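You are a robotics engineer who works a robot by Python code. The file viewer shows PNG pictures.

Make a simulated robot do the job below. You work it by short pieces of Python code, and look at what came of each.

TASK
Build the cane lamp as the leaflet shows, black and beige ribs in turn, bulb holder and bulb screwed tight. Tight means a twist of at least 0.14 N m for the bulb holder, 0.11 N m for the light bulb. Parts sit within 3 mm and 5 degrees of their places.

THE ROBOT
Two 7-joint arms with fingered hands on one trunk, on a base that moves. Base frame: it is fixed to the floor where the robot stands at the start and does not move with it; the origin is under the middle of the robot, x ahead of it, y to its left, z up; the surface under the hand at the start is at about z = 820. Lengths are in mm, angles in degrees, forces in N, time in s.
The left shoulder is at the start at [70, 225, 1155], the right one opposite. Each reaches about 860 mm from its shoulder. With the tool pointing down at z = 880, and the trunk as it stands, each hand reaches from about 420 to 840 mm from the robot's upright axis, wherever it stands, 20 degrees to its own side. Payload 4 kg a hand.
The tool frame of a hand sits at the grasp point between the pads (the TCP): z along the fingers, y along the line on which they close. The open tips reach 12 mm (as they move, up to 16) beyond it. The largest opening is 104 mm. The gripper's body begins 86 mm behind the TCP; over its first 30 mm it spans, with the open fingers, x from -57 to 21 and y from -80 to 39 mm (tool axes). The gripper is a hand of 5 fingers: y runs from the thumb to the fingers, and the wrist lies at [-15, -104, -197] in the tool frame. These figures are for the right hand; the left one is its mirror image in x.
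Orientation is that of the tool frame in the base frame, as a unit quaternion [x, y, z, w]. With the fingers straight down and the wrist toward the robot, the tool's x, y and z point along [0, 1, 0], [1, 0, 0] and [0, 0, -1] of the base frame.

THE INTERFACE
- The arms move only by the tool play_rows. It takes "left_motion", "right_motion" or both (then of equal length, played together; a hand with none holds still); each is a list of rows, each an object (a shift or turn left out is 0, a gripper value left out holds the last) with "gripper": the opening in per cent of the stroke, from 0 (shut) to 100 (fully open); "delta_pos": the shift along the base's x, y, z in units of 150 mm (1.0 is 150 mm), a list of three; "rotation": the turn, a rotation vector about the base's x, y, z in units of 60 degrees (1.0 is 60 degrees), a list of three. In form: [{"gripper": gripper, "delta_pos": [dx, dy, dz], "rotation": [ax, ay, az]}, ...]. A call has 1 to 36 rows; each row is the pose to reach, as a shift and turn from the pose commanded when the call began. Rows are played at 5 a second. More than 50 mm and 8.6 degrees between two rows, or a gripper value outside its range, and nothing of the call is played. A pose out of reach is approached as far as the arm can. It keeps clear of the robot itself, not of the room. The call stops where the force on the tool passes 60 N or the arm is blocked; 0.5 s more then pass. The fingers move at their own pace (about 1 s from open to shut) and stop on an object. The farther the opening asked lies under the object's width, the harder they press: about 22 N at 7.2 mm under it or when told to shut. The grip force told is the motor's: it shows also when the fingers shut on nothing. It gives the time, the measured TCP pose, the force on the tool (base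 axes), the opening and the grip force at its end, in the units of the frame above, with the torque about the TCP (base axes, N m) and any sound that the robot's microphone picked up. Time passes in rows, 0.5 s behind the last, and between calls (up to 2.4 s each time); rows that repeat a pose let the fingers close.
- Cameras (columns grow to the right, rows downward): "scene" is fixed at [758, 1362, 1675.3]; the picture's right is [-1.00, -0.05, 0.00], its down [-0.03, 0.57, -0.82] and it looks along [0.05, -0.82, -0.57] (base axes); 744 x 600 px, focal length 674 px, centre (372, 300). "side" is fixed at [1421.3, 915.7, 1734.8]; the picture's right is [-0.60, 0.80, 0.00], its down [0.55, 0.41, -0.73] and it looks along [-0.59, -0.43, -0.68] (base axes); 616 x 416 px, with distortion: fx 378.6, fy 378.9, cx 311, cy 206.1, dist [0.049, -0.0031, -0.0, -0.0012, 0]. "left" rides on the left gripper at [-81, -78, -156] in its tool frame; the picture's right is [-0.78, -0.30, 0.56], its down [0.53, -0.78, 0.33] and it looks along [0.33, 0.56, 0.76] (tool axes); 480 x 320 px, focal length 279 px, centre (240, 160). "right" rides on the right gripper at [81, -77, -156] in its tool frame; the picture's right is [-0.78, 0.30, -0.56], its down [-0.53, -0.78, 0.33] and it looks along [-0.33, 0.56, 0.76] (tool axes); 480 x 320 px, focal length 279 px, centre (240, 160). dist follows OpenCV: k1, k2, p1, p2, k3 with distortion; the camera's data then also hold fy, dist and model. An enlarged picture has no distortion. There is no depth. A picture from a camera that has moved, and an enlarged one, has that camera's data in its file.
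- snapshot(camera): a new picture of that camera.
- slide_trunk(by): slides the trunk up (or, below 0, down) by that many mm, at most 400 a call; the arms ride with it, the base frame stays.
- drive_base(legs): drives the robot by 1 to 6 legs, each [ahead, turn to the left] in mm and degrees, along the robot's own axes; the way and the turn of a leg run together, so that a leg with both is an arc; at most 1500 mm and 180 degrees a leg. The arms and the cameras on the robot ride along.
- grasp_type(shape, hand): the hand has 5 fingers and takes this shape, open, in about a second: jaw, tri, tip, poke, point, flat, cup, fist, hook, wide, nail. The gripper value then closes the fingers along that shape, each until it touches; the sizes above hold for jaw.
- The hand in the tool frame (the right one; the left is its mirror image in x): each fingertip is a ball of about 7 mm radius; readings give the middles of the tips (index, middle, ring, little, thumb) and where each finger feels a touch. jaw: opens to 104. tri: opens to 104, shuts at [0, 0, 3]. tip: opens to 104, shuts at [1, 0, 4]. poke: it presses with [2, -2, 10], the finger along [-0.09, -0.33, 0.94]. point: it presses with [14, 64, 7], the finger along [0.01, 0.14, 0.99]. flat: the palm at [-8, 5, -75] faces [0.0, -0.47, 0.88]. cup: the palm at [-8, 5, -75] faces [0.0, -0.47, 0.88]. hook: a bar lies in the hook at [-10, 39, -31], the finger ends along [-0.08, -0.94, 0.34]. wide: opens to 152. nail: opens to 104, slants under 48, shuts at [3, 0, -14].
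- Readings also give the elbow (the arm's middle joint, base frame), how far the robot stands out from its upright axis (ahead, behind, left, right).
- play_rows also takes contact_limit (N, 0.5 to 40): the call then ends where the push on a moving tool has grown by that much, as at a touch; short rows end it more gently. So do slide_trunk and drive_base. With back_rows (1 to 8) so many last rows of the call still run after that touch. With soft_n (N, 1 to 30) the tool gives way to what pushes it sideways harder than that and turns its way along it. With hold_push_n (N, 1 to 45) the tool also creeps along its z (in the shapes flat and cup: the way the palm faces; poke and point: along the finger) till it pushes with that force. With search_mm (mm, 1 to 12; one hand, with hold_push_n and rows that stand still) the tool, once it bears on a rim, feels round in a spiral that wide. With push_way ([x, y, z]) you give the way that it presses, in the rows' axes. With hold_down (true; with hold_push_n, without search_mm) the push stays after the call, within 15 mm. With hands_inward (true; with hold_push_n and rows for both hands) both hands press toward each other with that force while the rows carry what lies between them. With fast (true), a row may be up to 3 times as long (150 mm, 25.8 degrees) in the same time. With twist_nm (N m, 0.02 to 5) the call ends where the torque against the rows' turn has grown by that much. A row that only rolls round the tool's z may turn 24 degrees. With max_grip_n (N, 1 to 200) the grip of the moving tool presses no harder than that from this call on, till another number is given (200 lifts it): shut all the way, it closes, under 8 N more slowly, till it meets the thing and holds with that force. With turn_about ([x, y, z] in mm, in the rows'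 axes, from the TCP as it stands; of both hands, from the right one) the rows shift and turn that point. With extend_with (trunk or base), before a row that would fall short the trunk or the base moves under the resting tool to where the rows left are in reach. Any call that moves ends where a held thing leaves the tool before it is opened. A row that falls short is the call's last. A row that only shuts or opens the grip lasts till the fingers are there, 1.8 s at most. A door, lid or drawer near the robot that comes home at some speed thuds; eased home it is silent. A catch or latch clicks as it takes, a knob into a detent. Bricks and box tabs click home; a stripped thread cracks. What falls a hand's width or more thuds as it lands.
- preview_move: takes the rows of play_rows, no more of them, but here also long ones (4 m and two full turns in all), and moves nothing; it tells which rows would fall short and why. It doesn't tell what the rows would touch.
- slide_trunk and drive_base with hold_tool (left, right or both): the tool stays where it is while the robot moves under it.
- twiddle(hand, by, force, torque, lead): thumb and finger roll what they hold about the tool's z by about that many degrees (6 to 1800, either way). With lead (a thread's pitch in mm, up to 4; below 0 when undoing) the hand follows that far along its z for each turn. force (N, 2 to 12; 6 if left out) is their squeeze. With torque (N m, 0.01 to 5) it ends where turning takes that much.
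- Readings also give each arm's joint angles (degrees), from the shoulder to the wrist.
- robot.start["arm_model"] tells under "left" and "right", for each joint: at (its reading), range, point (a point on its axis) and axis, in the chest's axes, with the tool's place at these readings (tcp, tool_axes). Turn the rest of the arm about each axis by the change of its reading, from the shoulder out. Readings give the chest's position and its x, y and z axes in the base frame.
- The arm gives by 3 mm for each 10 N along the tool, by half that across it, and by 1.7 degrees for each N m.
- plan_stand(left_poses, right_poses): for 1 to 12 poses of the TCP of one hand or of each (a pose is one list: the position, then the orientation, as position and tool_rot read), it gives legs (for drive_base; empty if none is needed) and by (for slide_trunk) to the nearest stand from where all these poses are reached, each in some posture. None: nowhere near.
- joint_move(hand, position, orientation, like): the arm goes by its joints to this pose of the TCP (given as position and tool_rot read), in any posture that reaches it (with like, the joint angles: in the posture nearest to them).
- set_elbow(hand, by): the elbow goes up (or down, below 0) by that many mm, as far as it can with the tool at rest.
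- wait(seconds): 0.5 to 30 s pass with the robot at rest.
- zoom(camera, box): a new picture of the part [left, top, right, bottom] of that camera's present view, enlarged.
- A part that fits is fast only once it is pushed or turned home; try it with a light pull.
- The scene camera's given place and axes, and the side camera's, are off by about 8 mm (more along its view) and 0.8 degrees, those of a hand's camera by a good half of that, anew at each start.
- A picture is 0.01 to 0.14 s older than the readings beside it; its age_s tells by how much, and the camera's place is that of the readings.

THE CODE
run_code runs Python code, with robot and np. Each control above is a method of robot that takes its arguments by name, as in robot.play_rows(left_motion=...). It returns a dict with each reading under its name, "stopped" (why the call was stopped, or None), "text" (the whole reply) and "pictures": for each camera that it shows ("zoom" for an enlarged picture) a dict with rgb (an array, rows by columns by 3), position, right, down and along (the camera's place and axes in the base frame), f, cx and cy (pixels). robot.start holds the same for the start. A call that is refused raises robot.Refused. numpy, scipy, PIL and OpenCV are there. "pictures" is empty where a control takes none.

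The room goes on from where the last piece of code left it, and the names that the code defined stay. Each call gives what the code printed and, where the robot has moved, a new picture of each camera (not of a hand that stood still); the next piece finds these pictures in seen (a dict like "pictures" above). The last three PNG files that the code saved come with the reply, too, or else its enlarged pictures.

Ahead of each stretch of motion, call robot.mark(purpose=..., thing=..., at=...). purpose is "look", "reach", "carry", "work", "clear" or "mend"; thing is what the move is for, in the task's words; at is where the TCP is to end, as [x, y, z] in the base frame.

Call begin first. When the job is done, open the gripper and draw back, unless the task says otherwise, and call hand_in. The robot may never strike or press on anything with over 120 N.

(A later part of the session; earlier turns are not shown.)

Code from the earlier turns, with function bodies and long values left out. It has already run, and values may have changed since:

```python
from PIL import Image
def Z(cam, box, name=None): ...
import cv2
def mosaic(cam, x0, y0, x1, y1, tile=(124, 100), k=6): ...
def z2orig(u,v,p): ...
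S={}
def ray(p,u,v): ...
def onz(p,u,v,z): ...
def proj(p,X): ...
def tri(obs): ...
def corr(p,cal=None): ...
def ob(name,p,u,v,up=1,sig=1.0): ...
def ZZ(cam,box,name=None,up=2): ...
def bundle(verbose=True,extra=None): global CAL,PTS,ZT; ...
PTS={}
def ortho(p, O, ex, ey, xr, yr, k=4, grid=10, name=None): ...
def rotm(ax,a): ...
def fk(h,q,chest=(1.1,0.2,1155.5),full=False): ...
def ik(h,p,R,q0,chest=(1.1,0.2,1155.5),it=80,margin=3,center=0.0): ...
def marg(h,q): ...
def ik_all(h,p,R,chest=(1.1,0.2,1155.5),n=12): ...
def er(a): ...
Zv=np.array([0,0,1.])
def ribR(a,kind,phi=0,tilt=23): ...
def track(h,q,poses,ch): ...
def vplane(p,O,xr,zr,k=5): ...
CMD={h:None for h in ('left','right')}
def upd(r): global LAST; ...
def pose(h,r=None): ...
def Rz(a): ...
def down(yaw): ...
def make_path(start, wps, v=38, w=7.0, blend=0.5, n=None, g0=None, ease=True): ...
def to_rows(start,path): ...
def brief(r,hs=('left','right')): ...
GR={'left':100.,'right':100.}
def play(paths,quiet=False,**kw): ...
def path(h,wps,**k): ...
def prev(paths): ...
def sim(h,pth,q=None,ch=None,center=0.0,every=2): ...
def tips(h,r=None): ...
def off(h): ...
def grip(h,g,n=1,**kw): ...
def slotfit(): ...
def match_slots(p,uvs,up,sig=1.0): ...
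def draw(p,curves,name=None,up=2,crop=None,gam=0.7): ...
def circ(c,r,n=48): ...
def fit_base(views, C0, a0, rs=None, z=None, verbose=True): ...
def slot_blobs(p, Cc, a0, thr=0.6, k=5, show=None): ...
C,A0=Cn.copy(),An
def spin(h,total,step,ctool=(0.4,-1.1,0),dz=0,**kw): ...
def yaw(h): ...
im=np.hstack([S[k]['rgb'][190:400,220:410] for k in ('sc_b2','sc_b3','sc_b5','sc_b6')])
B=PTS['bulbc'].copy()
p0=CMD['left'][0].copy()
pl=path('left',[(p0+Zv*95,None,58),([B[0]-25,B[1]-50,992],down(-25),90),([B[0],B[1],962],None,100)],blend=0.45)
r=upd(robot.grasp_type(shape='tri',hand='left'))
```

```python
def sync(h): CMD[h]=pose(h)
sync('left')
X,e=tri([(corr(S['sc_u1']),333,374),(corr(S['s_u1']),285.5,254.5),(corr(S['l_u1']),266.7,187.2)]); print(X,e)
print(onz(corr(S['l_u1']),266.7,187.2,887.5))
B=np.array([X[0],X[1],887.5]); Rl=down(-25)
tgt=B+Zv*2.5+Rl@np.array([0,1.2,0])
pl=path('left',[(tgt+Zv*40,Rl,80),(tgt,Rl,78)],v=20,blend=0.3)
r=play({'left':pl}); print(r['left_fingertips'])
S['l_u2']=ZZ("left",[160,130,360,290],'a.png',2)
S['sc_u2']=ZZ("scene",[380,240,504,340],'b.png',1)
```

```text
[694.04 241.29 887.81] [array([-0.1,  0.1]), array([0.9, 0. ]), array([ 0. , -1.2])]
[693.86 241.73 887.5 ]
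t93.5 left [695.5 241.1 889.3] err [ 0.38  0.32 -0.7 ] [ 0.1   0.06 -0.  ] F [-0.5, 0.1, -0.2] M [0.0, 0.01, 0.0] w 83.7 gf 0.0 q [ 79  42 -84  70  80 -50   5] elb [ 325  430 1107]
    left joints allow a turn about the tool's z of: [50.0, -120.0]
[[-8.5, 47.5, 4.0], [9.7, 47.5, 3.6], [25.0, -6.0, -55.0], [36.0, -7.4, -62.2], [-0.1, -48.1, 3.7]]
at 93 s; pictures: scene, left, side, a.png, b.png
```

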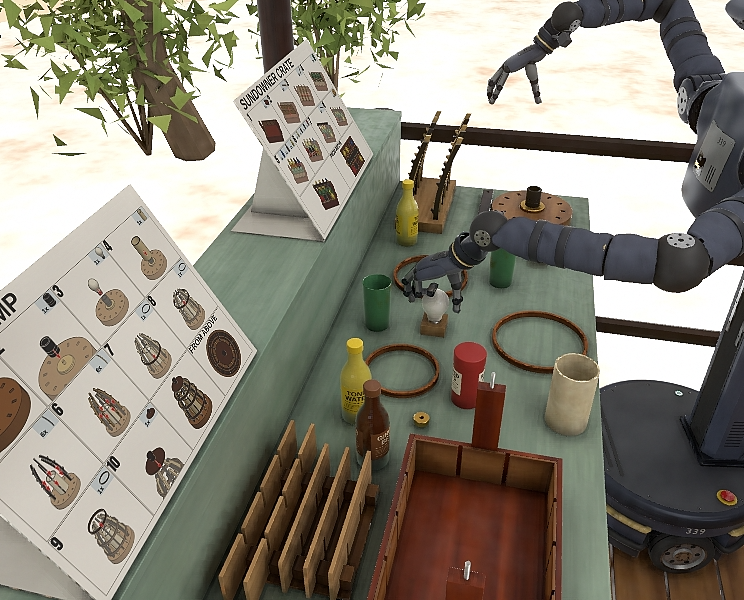

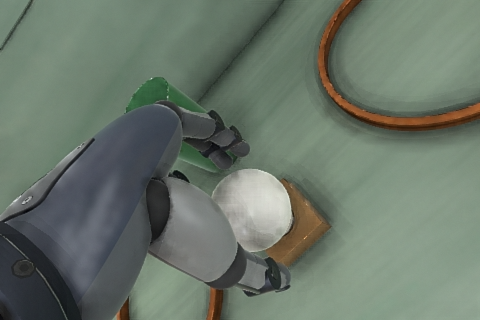

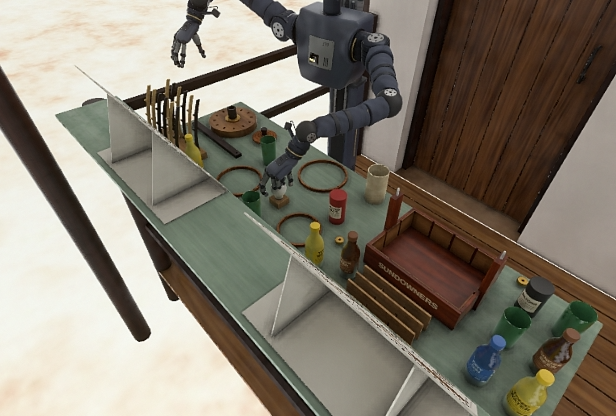

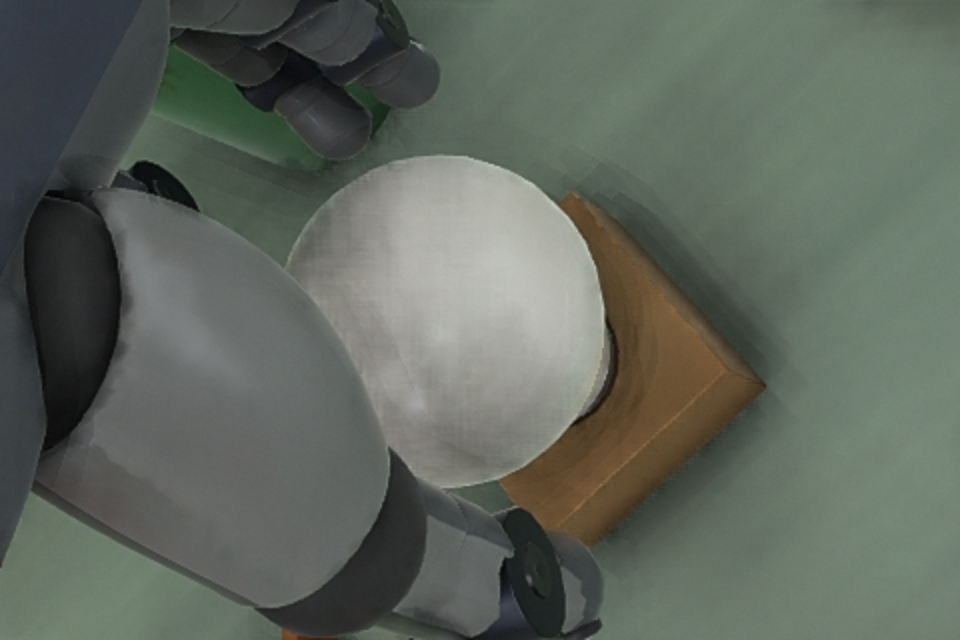

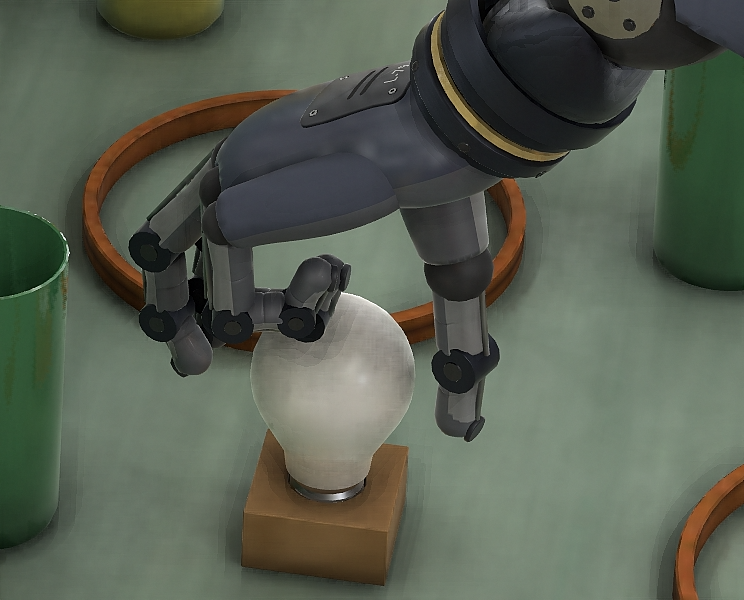

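```python
r=grip('left',0,1,max_grip_n=10)
p0=CMD['left'][0].copy(); Bgrip=pose('left')
robot.mark(purpose='carry',thing='light bulb',at=[427,-251,960])
tg=np.array([C[0],C[1],992])+down(-22)@np.array([0,1.2,0])
pl=path('left',[(p0+Zv*40,None)],v=14)[:-1]
pl+=make_path((pl[-1][0],pl[-1][1]),[(p0+Zv*135,None),(tg+[15,30,33],down(-22)),(tg,None)],blend=0.45)
for x in pl: print(np.round(x[0]),end=' ')
r=play({'left':pl})
S['l_u3']=ZZ("left",[160,80,480,320],'a.png',3)
S['sc_u3']=ZZ("scene",[470,130,594,230],'b.png',1)
S['s_u3']=ZZ("side",[190,70,294,140],'c.png',2)
```

```text
t95.2 left [695.4 241.2 889.3] err [ 0.28  0.42 -0.7 ] [ 0.1   0.06 -0.  ] F [-0.5, 0.0, -0.4] M [0.02, 0.02, 0.0] w 49.3 gf 9.8 q [ 79  42 -84  70  80 -50   5] elb [ 325  430 1107]
    left_mean force: [-0.2, 0.18, 0.18]
    left_touch: [[-9.3, 25.2, 2.3], [8.4, 25.9, 1.8], -, -, [-0.1, -28.8, 2.6]]
    right_mean force: [-0.21, -0.02, 0.06]
    left joints allow a turn about the tool's z of: [50.0, -120.0]
[695. 241. 893.] [695. 241. 903.] [695. 241. 917.] [695. 241. 927.] [695. 241. 936.] [695. 241. 963.] [694. 239. 999.] [ 686.  224. 1020.] [ 671.  196. 1025.] [ 653.  164. 1025.] [ 635.  131. 1025.] [ 617.   98. 1025.] [ 599.   65. 1025.] [ 582.   32. 1025.] [ 564.   -1. 1025.] [ 546.  -33. 1025.] [ 528.  -66. 1025.] [ 510.  -99. 1025.] [ 492. -132. 1025.] [ 474. -165. 1025.] [ 456. -198. 1025.] [ 440. -228. 1017.] [ 431. -245.  998.] [ 428. -251.  992.] t100.5 left [ 427.  -252.   991.6] err [-1.48 -0.72 -0.4 ] [-0.06 -0.32 -0.27] F [-0.3, -0.5, -0.1] M [0.0, 0.04, 0.05] w 47.3 gf 10.6 q [ 97 -17 -89  84  60 -83  82] elb [ 377  108 1189]
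    left_touch: [[-7.9, 25.0, 1.8], [6.0, 25.4, 1.9], -, -, [0.7, -29.5, 1.0]]
    left joints allow a turn about the tool's z of: [110.0, -10.0]
at 100 s; pictures: scene, left, side, a.png, b.png, c.png
```

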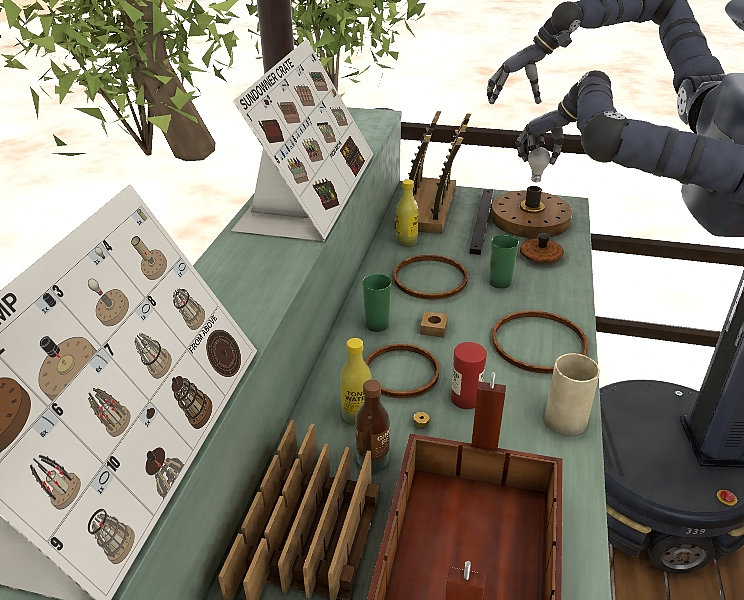

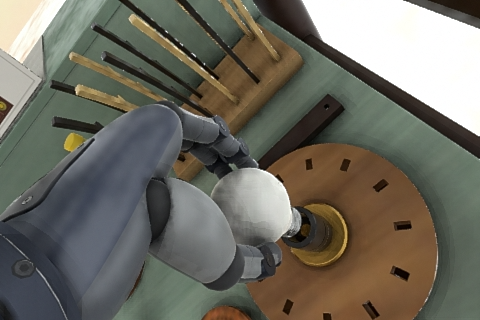

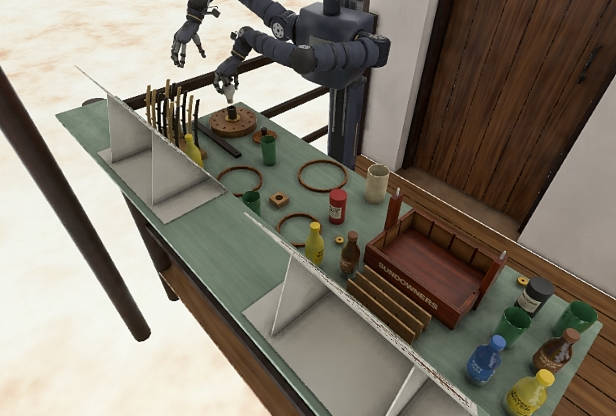

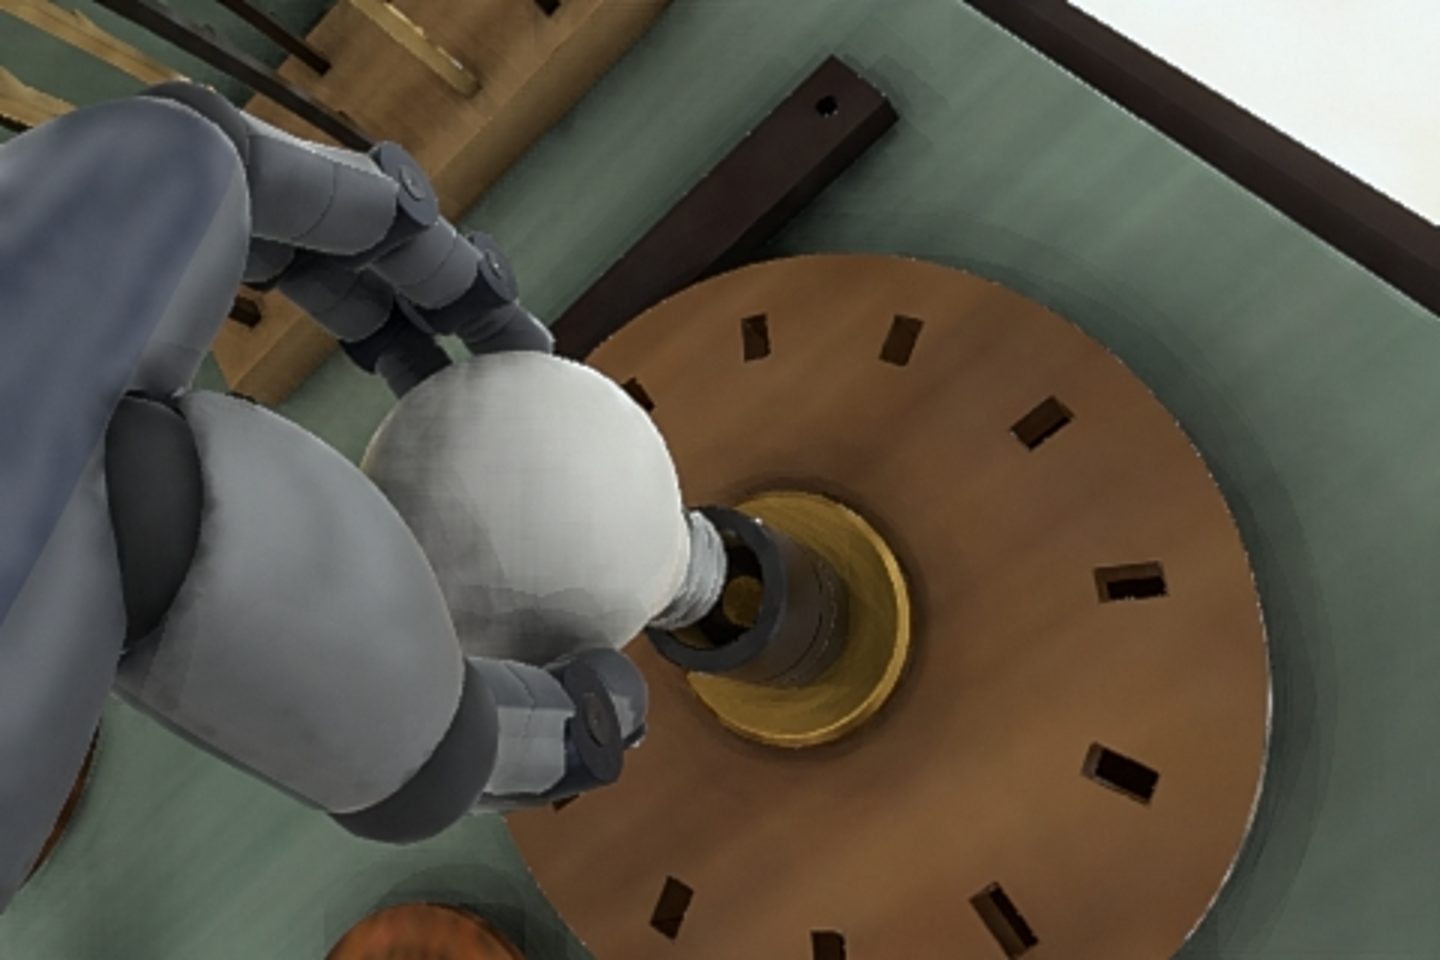

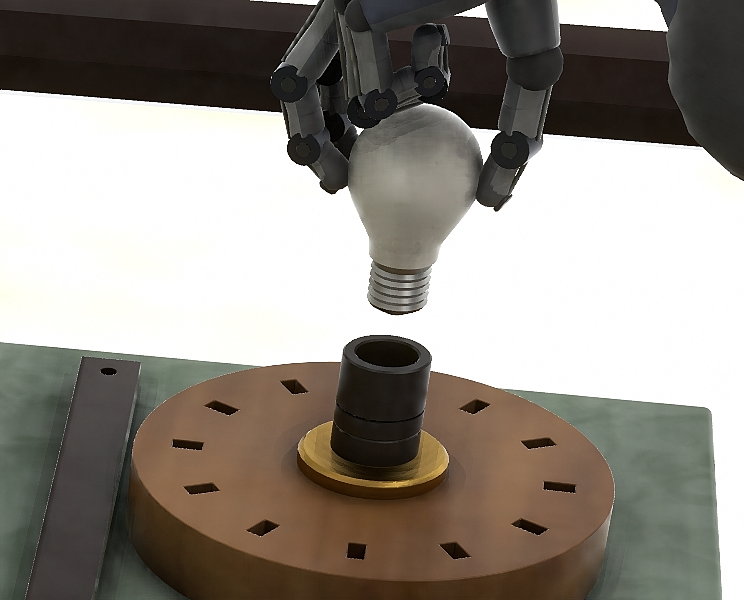

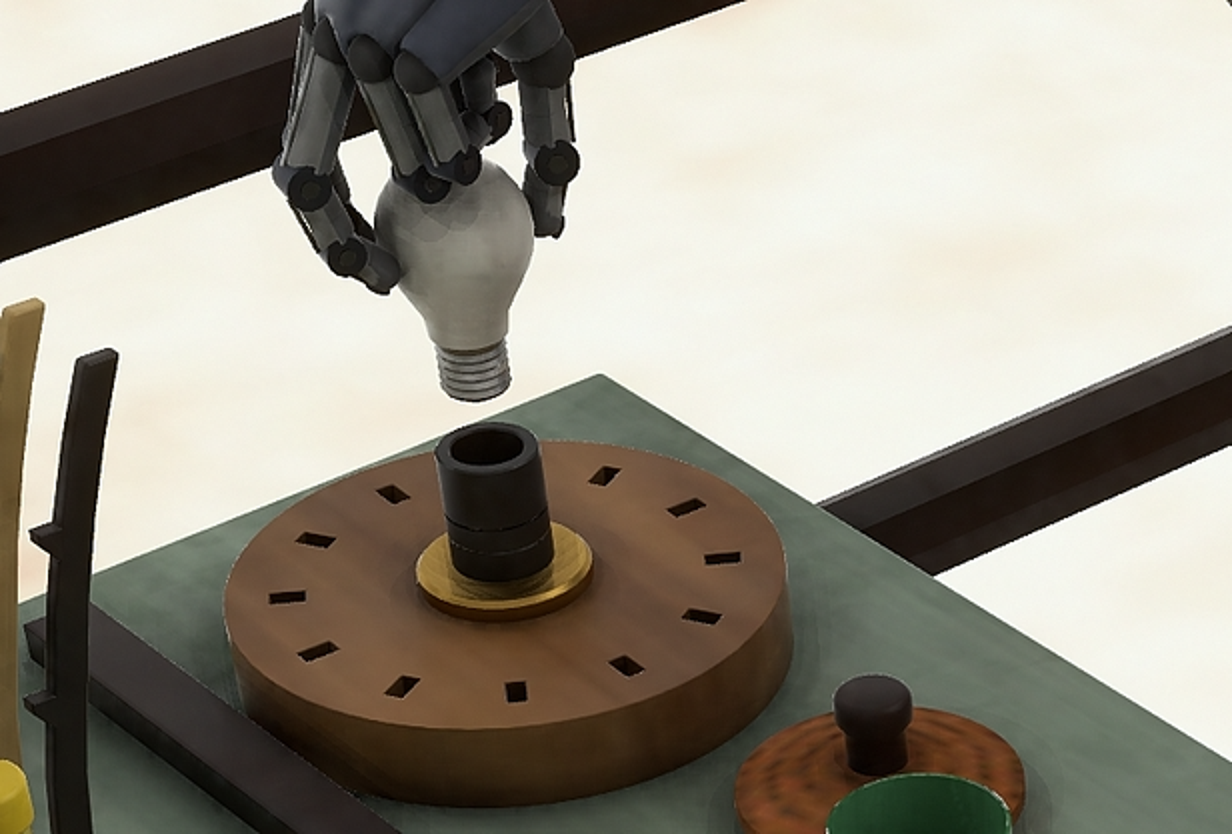

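```python
Cb,Ab=fit_base([(S['sc_u3'],[(187,444),(201,488),(263,528),(356,551),(455,550),(529,526),(559,487),(538,443),(221,407),(293,386),(475,406)],1,1),(S['s_u3'],[(393,493),(316,540),(287,597),(319,651),(402,686),(515,691),(626,665),(701,617),(722,558),(685,507),(604,476)],2,1)],C,A0)
fit_base([(S['l_u3'],[(756,337),(901,340),(1041,422),(1130,582),(1121,773),(1004,920),(672,908)],3,1)],C,A0)
a=[vplane(S[k],Cb,(-35,35),(880,1020),6) for k in ('sc_u3','s_u3','l_u3')]
Image.fromarray(np.hstack(a)).save('a.png')
for k in ('sc_u3','s_u3','l_u3'):
    d=Cb-corr(S[k])['position']; d[2]=0; d/=np.linalg.norm(d); print(k,[d[1],-d[0]])
```

```text
base [ 427.27 -251.23  -12.49] rms 0.47601789494479363 22
base [ 427.22 -248.97  -12.61] rms 0.14607667583593617 7
sc_u3 [np.float64(-0.9802279745898768), np.float64(0.1978714679569241)]
s_u3 [np.float64(-0.7614095659884436), np.float64(0.6482711414379712)]
l_u3 [np.float64(0.3721984887249891), np.float64(-0.9281531581537792)]
at 100 s; pictures: a.png
```

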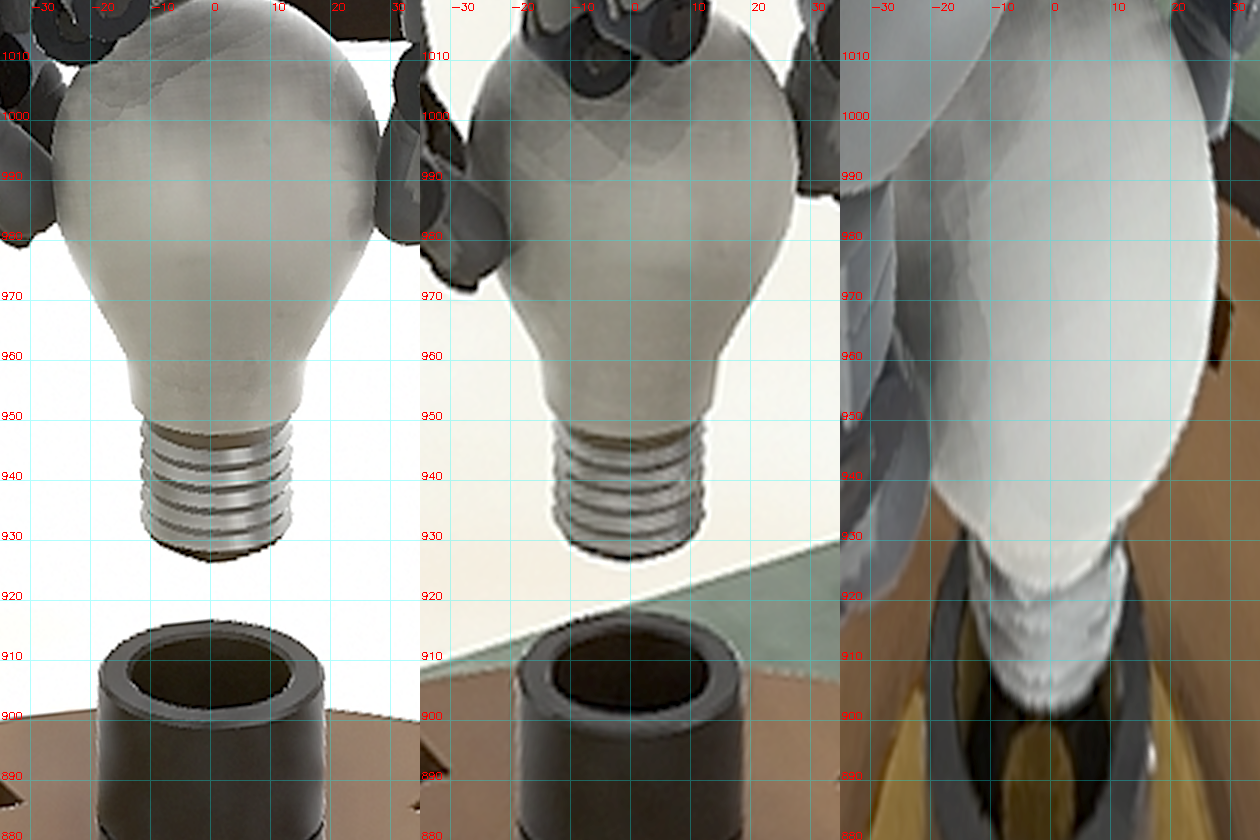

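```python
C,A0=Cb.copy(),Ab
d=np.array([1.0,1.9,0]); p0=CMD['left'][0].copy(); Rl=CMD['left'][1]
pl=[(p0+d*0.6-Zv*4,Rl,None),(p0+d-Zv*9,Rl,None),(p0+d-Zv*14,Rl,None)]+[(p0+d-Zv*z,Rl,None) for z in np.arange(17,46,2)]
r=play({'left':pl},contact_limit=3)
S['sc_u4']=ZZ("scene",[470,130,594,230]); S['s_u4']=ZZ("side",[190,70,294,140]); S['l_u4']=ZZ("left",[200,140,360,280])
a=[vplane(S[k],C,(-35,35),(850,1000),6) for k in ('sc_u4','s_u4','l_u4')]
Image.fromarray(np.hstack(a)).save('a.png')
```

```text
t104.5 left [ 428.1 -248.2  948.1] err [-1.38  1.18  1.1 ] [-0.06 -0.32 -0.27] F [-0.3, -0.2, -1.3] M [-0.03, -0.03, 0.02] w 41.1 gf 10.0 q [ 90 -17 -92  85  53 -82  83] elb [ 380  114 1156]
    left_touch: [[-6.7, 21.3, 2.1], [6.2, 21.3, 1.9], -, -, [-0.8, -24.8, -2.0]]
    left joints allow a turn about the tool's z of: [110.0, -10.0]
at 105 s; pictures: scene, left, side, a.png
```

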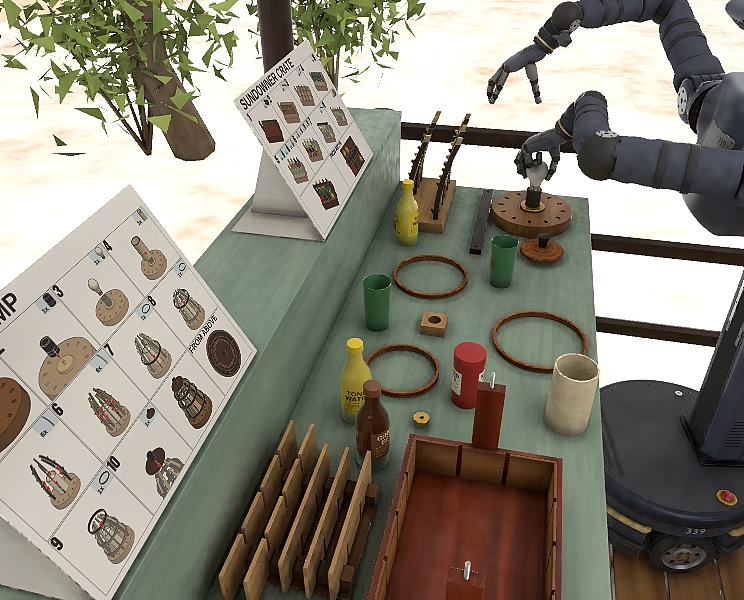

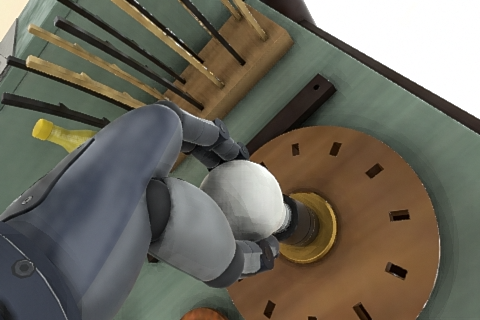

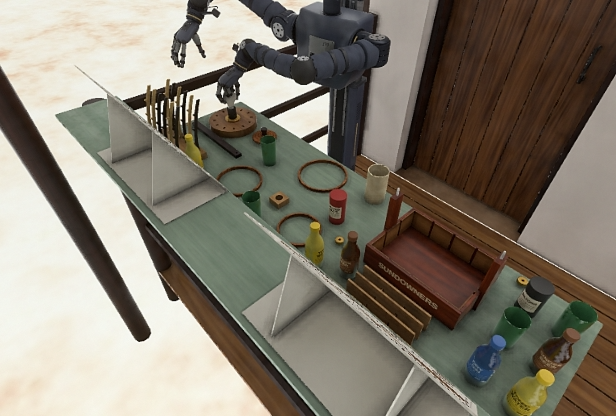

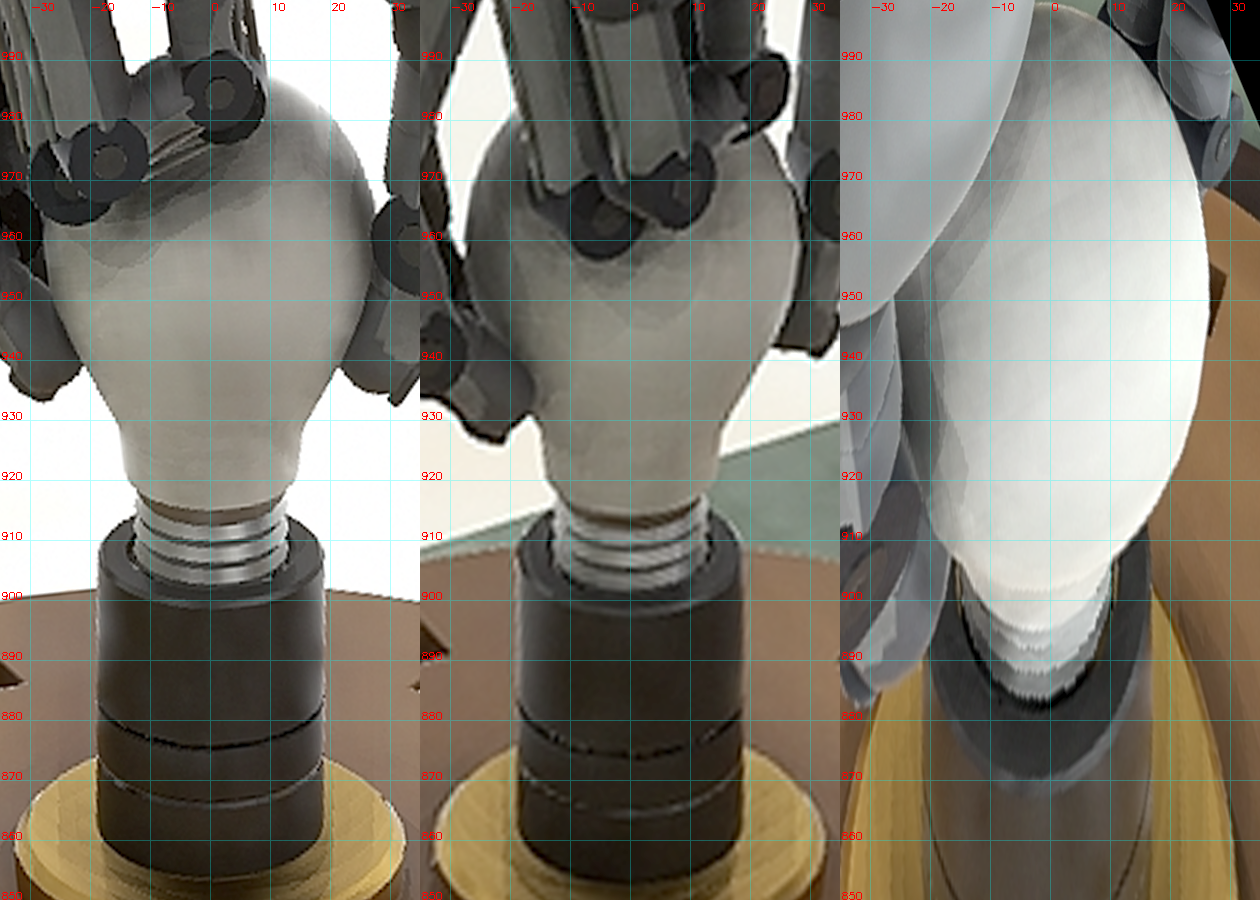

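```python
robot.mark(purpose='work',thing='light bulb',at=[428,-250,961])
sync('left'); GR['left']=45.
CT=np.array([0,-1.8,0])
AX=np.array([C[0]+0.0,C[1]+1.5,0])  # the bulb's axis as the left arm reads it
def at_axis(yw,z): R=down(yw); return AX+Zv*z-R@CT,R
p0,Rl=CMD['left']
p1,R1=at_axis(-15,962)
pl=[(p0,Rl,62.)]*3+make_path((p0,Rl),[(p1,R1,62.)],g0=62.,v=7)
r=play({'left':pl})
r=grip('left',0,1,max_grip_n=6)
r=spin('left',-115,10,ctool=CT,dz=-1.2,twist_nm=0.09); print(yaw('left'))
S['sc_u5']=ZZ("scene",[470,130,594,230]); S['s_u5']=ZZ("side",[190,70,294,140])
a=[vplane(S[k],C,(-35,35),(850,1000),6) for k in ('sc_u5','s_u5')]
Image.fromarray(np.hstack(a)).save('a.png')
```

```text
t107.6 left [ 429.9 -251.1  960.5] err [ 0.89 -0.9  -1.5 ] [0.11 0.23 0.05] F [0.6, 0.1, 0.4] M [-0.03, 0.04, -0.02] w 62.3 gf 0.1 q [ 91 -19 -90  82  54 -88  87] elb [ 375   95 1158]
    left joints allow a turn about the tool's z of: [110.0, 0.0]
t109.1 left [ 430.  -251.8  959.2] err [ 0.99 -1.6  -2.8 ] [ 0.27  0.21 -0.11] F [1.9, -0.7, -0.3] M [-0.01, -0.02, -0.02] w 46.4 gf 5.8 q [ 91 -19 -90  82  54 -88  87] elb [ 375   95 1158]
    left_mean force: [0.44, -0.26, -0.02]
    left_touch: [[-7.2, 23.7, 3.5], [7.7, 22.7, 2.1], -, -, [-0.2, -31.1, 1.6]]
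    right_mean force: [0.06, 0.06, 0.19]
    left joints allow a turn about the tool's z of: [110.0, 0.0]
t112.0 left [ 426.6 -252.9  957.7] err [ 0.49 -1.79 -3.1 ] [-0.22  0.08  0.23] F [-3.1, 1.6, 0.4] M [-0.02, -0.01, -0.02] w 45.9 gf 5.7 q [ 88 -18 -86  51 119 -75 -64] elb [ 377  103 1146]
    left_touch: [[-8.3, 21.9, 1.8], [6.3, 22.0, 1.5], -, -, [-0.7, -31.5, 0.8]]
    left joints allow a turn about the tool's z of: [0.0, -90.0]
-129.77047695668313
at 112 s; pictures: scene, left, side, a.png
```

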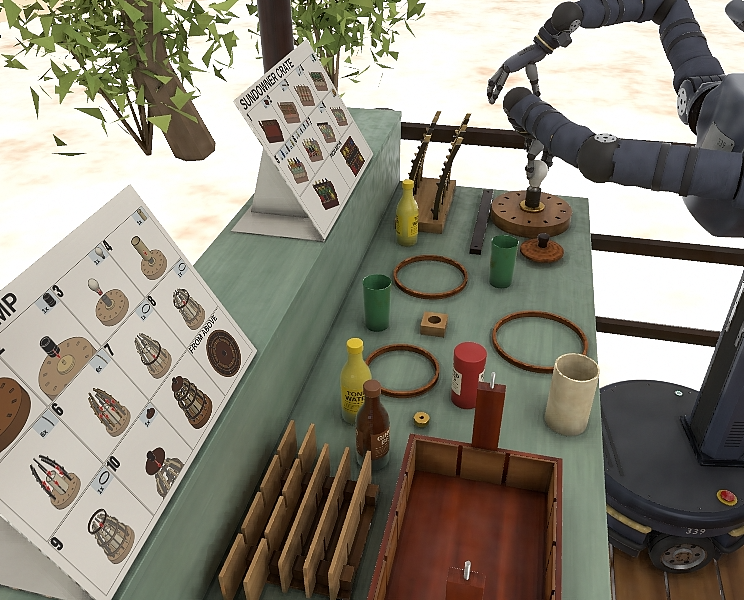

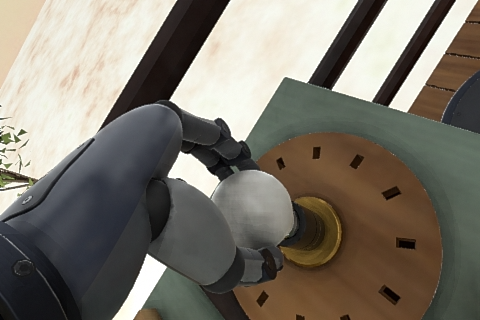

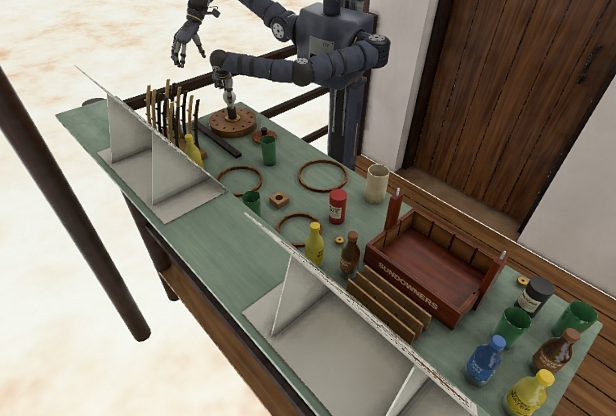

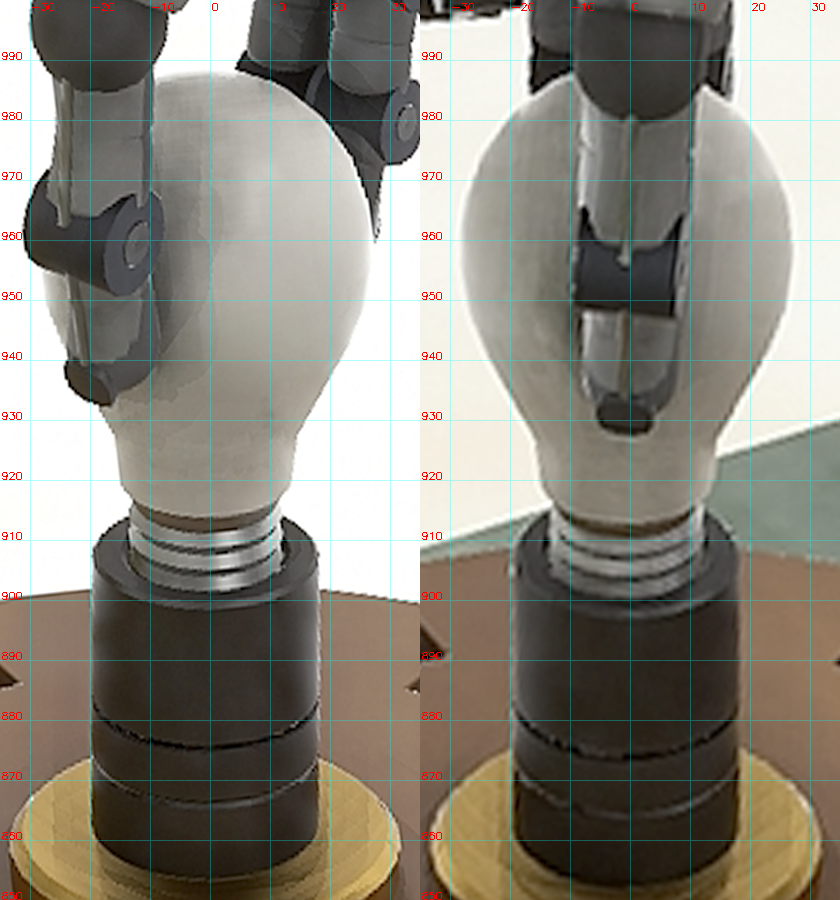

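```python
AX=AX+np.array([-1.5,-0.2,0]); CT=np.array([0,-3.0,0]); zb=CMD['left'][0][2]+1.5
def stroke(zb):
    p0,Rl=CMD['left']; y0=np.degrees(np.arctan2(Rl[1,1],Rl[0,1]))
    pl=[(p0,Rl,63.)]
    n=6
    for k in range(1,n+1):
        u=k/n; u=0.5*u+0.5*(3*u*u-2*u**3)
        p,R=at_axis(y0+(-17-y0)*u,p0[2]+(zb-p0[2])*u); pl.append((p,R,63.))
    r=play({'left':pl},quiet=True)
    if r.get('stopped'): brief(r,['left']); return r
    r=grip('left',0,1,max_grip_n=6,quiet=True); t0=r.get('left_touch')
    r=spin('left',-113,11.3,ctool=CT,dz=-1.1,twist_nm=0.09,quiet=True)
    print('t',r['time'],'yaw %.0f'%yaw('left'),r['left_position'],'F',r['left_wrist_force'],'M',r['left_moment'],t0,r.get('left_touch'),r['stopped'])
    return r
for i in range(3):
    r=stroke(zb); zb-=1.1
    if r.get('stopped'): break
S['sc_u5']=ZZ("scene",[470,130,594,230]); S['s_u5']=ZZ("side",[190,70,294,140])
a=[vplane(S[k],C,(-35,35),(850,1000),6) for k in ('sc_u5','s_u5')]
Image.fromarray(np.hstack(a)).save('a.png')
```

```text
Traceback (most recent call last):
  File "code43", line 17, in <module>
    r=stroke(zb); zb-=1.1
  File "code43", line 10, in stroke
    r=play({'left':pl},quiet=True)
  File "code18", line 65, in play
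    r=upd(robot.play_rows(**args,**kw))
          ~~~~~~~~~~~~~~~^^^^^^^^^^^^^
Refused: row 2 steps farther than a row can; nothing moved
at 112 s; pictures: scene, side
```

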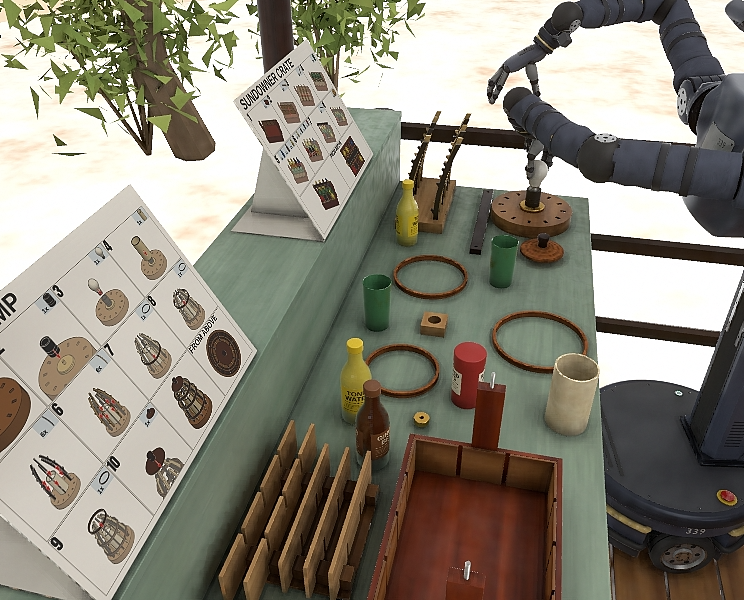

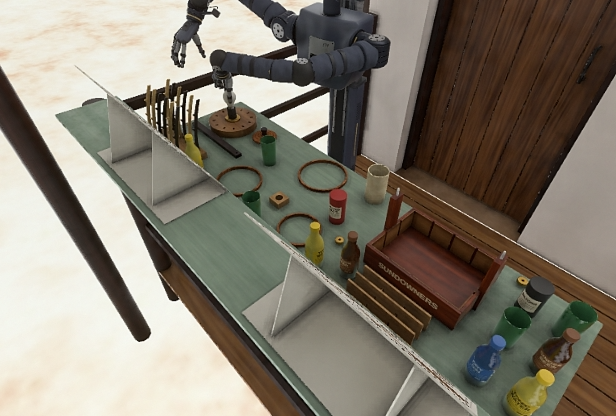

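```python
def stroke(zb):
    p0,Rl=CMD['left']; y0=np.degrees(np.arctan2(Rl[1,1],Rl[0,1]))
    pl=[(p0,Rl,63.)]
    p,R=at_axis(y0+7,zb); pl.append((p,R,63.))
    for yw in np.linspace(y0+7,-17,9)[1:]:
        p,R=at_axis(yw,zb); pl.append((p,R,63.))
    r=play({'left':pl},quiet=True)
    if r.get('stopped'): brief(r,['left']); return r
    r=grip('left',0,1,max_grip_n=6,quiet=True); t0=r.get('left_touch')
    r=spin('left',-113,11.3,ctool=CT,dz=-1.1,twist_nm=0.09,quiet=True)
    print('t',r['time'],'yaw %.0f'%yaw('left'),r['left_position'],'F',r['left_wrist_force'],'M',r['left_moment'],t0,r.get('left_touch'),r['stopped'])
    return r
for i in range(3):
    r=stroke(zb); zb-=1.1
    if r.get('stopped'): break
S['sc_u5']=ZZ("scene",[470,130,594,230]); S['s_u5']=ZZ("side",[190,70,294,140])
a=[vplane(S[k],C,(-35,35),(850,1000),6) for k in ('sc_u5','s_u5')]
Image.fromarray(np.hstack(a)).save('a.png')
```

```text
t 119.2 yaw -130 [424.5, -253.2, 959.8] F [1.5, 2.0, 0.9] M [0.04, -0.04, 0.04] [[-7.0, 24.1, 2.7], [6.9, 24.0, 3.1], None, None, [0.6, -30.4, 3.5]] [[-6.6, 22.2, 3.0], [7.3, 22.2, 3.3], None, None, [-1.4, -32.6, 2.8]] None
t 126.3 yaw -130 [424.8, -253.0, 960.0] F [-0.3, 4.0, -0.5] M [0.08, -0.03, 0.06] [[-6.9, 25.8, 2.9], None, None, None, None] [[-6.8, 24.0, 4.6], [7.2, 22.1, 3.9], None, None, [0.1, -31.3, 3.5]] None
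t 134.0 yaw -130 [425.9, -251.7, 959.2] F [0.7, 4.9, 1.9] M [0.04, -0.02, 0.04] [[-7.0, 24.7, 3.3], [7.9, 26.0, 3.0], None, None, [-0.3, -29.3, 3.1]] [[-7.6, 23.3, 3.4], [7.8, 24.0, 4.2], None, None, [-1.3, -31.5, 3.8]] None
at 134 s; pictures: scene, left, side, a.png
```

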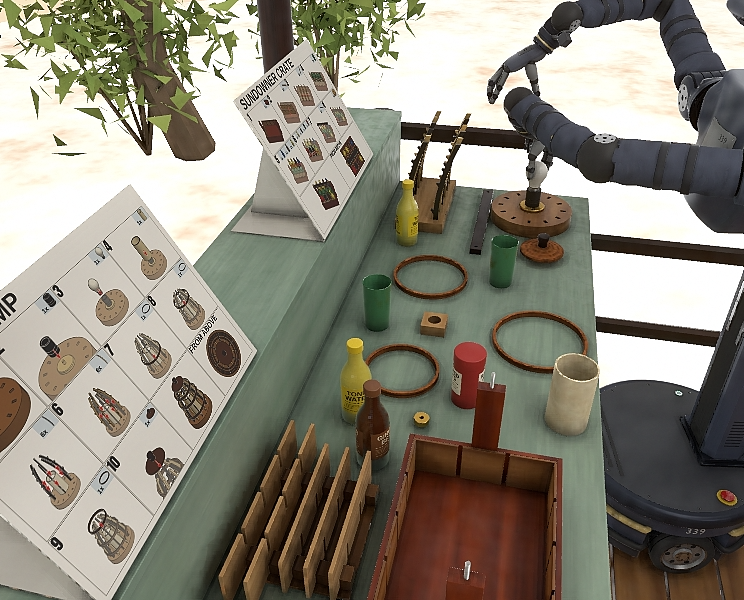

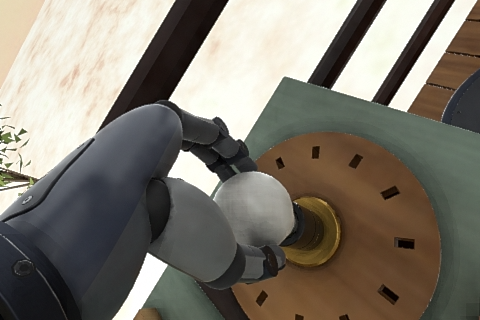

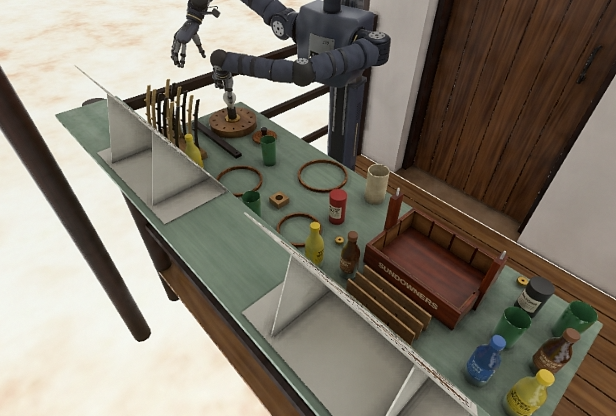

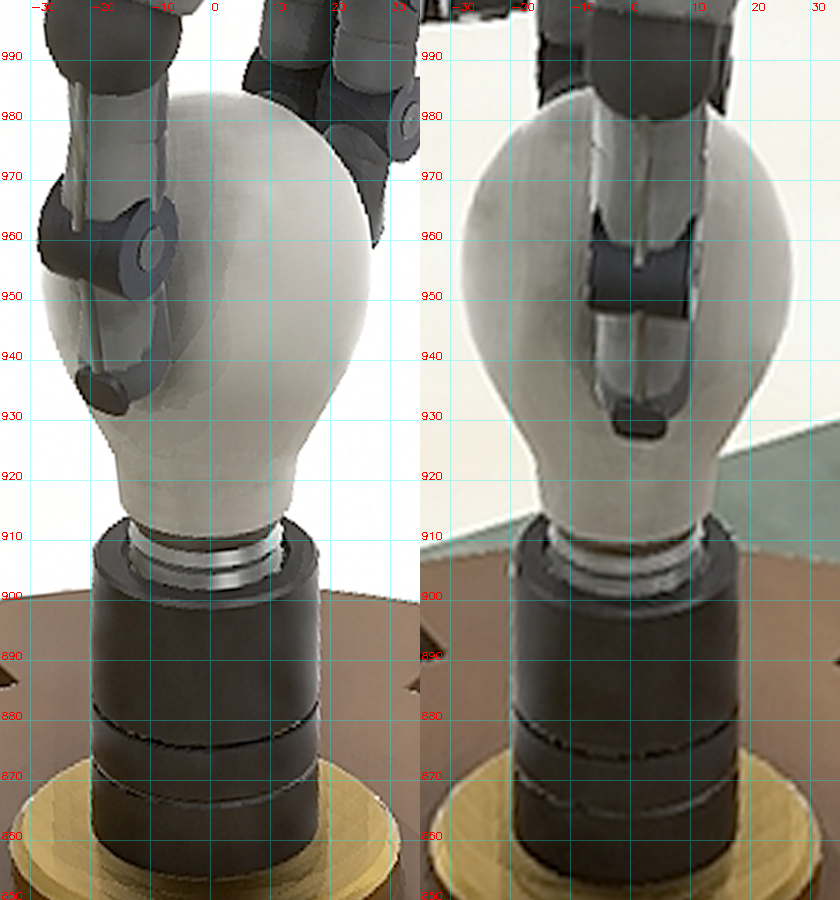

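```python
AX=AX+np.array([0.2,0.9,0]); zb-=0.5
for i in range(3):
    r=stroke(zb); zb-=1.1
    if r.get('stopped'): break
S['sc_u5']=ZZ("scene",[470,130,594,230]); S['s_u5']=ZZ("side",[190,70,294,140])
a=[vplane(S[k],C,(-35,35),(850,1000),6) for k in ('sc_u5','s_u5')]
Image.fromarray(np.hstack(a)).save('a.png')
```

```text
t 141.7 yaw -130 [424.9, -252.5, 957.3] F [0.9, 0.5, 0.7] M [0.02, -0.02, 0.03] [[-8.1, 23.4, 3.5], [8.5, 24.5, 1.5], None, None, [-0.4, -30.0, 2.7]] [[-6.5, 21.9, 2.0], [7.2, 22.8, 1.5], None, None, [-0.7, -32.3, 1.9]] None
t 148.9 yaw -130 [425.9, -252.0, 955.5] F [1.0, 3.0, 0.0] M [0.07, -0.08, 0.0] [[-7.5, 24.5, 2.9], [6.4, 25.6, 2.6], None, None, [0.0, -30.6, 2.3]] [[-6.8, 23.3, 1.6], [7.1, 23.2, 1.4], None, None, [-0.8, -30.9, 1.8]] None
t 156.2 yaw -130 [426.2, -251.2, 952.7] F [0.0, 2.9, 0.2] M [0.05, -0.02, 0.03] [[-6.5, 25.2, 2.8], [6.6, 25.3, 1.5], None, None, [0.7, -28.7, 1.2]] [[-7.1, 23.8, 1.2], [7.2, 23.4, 1.6], None, None, [-0.8, -30.0, 2.9]] None
at 156 s; pictures: scene, left, side, a.png
```

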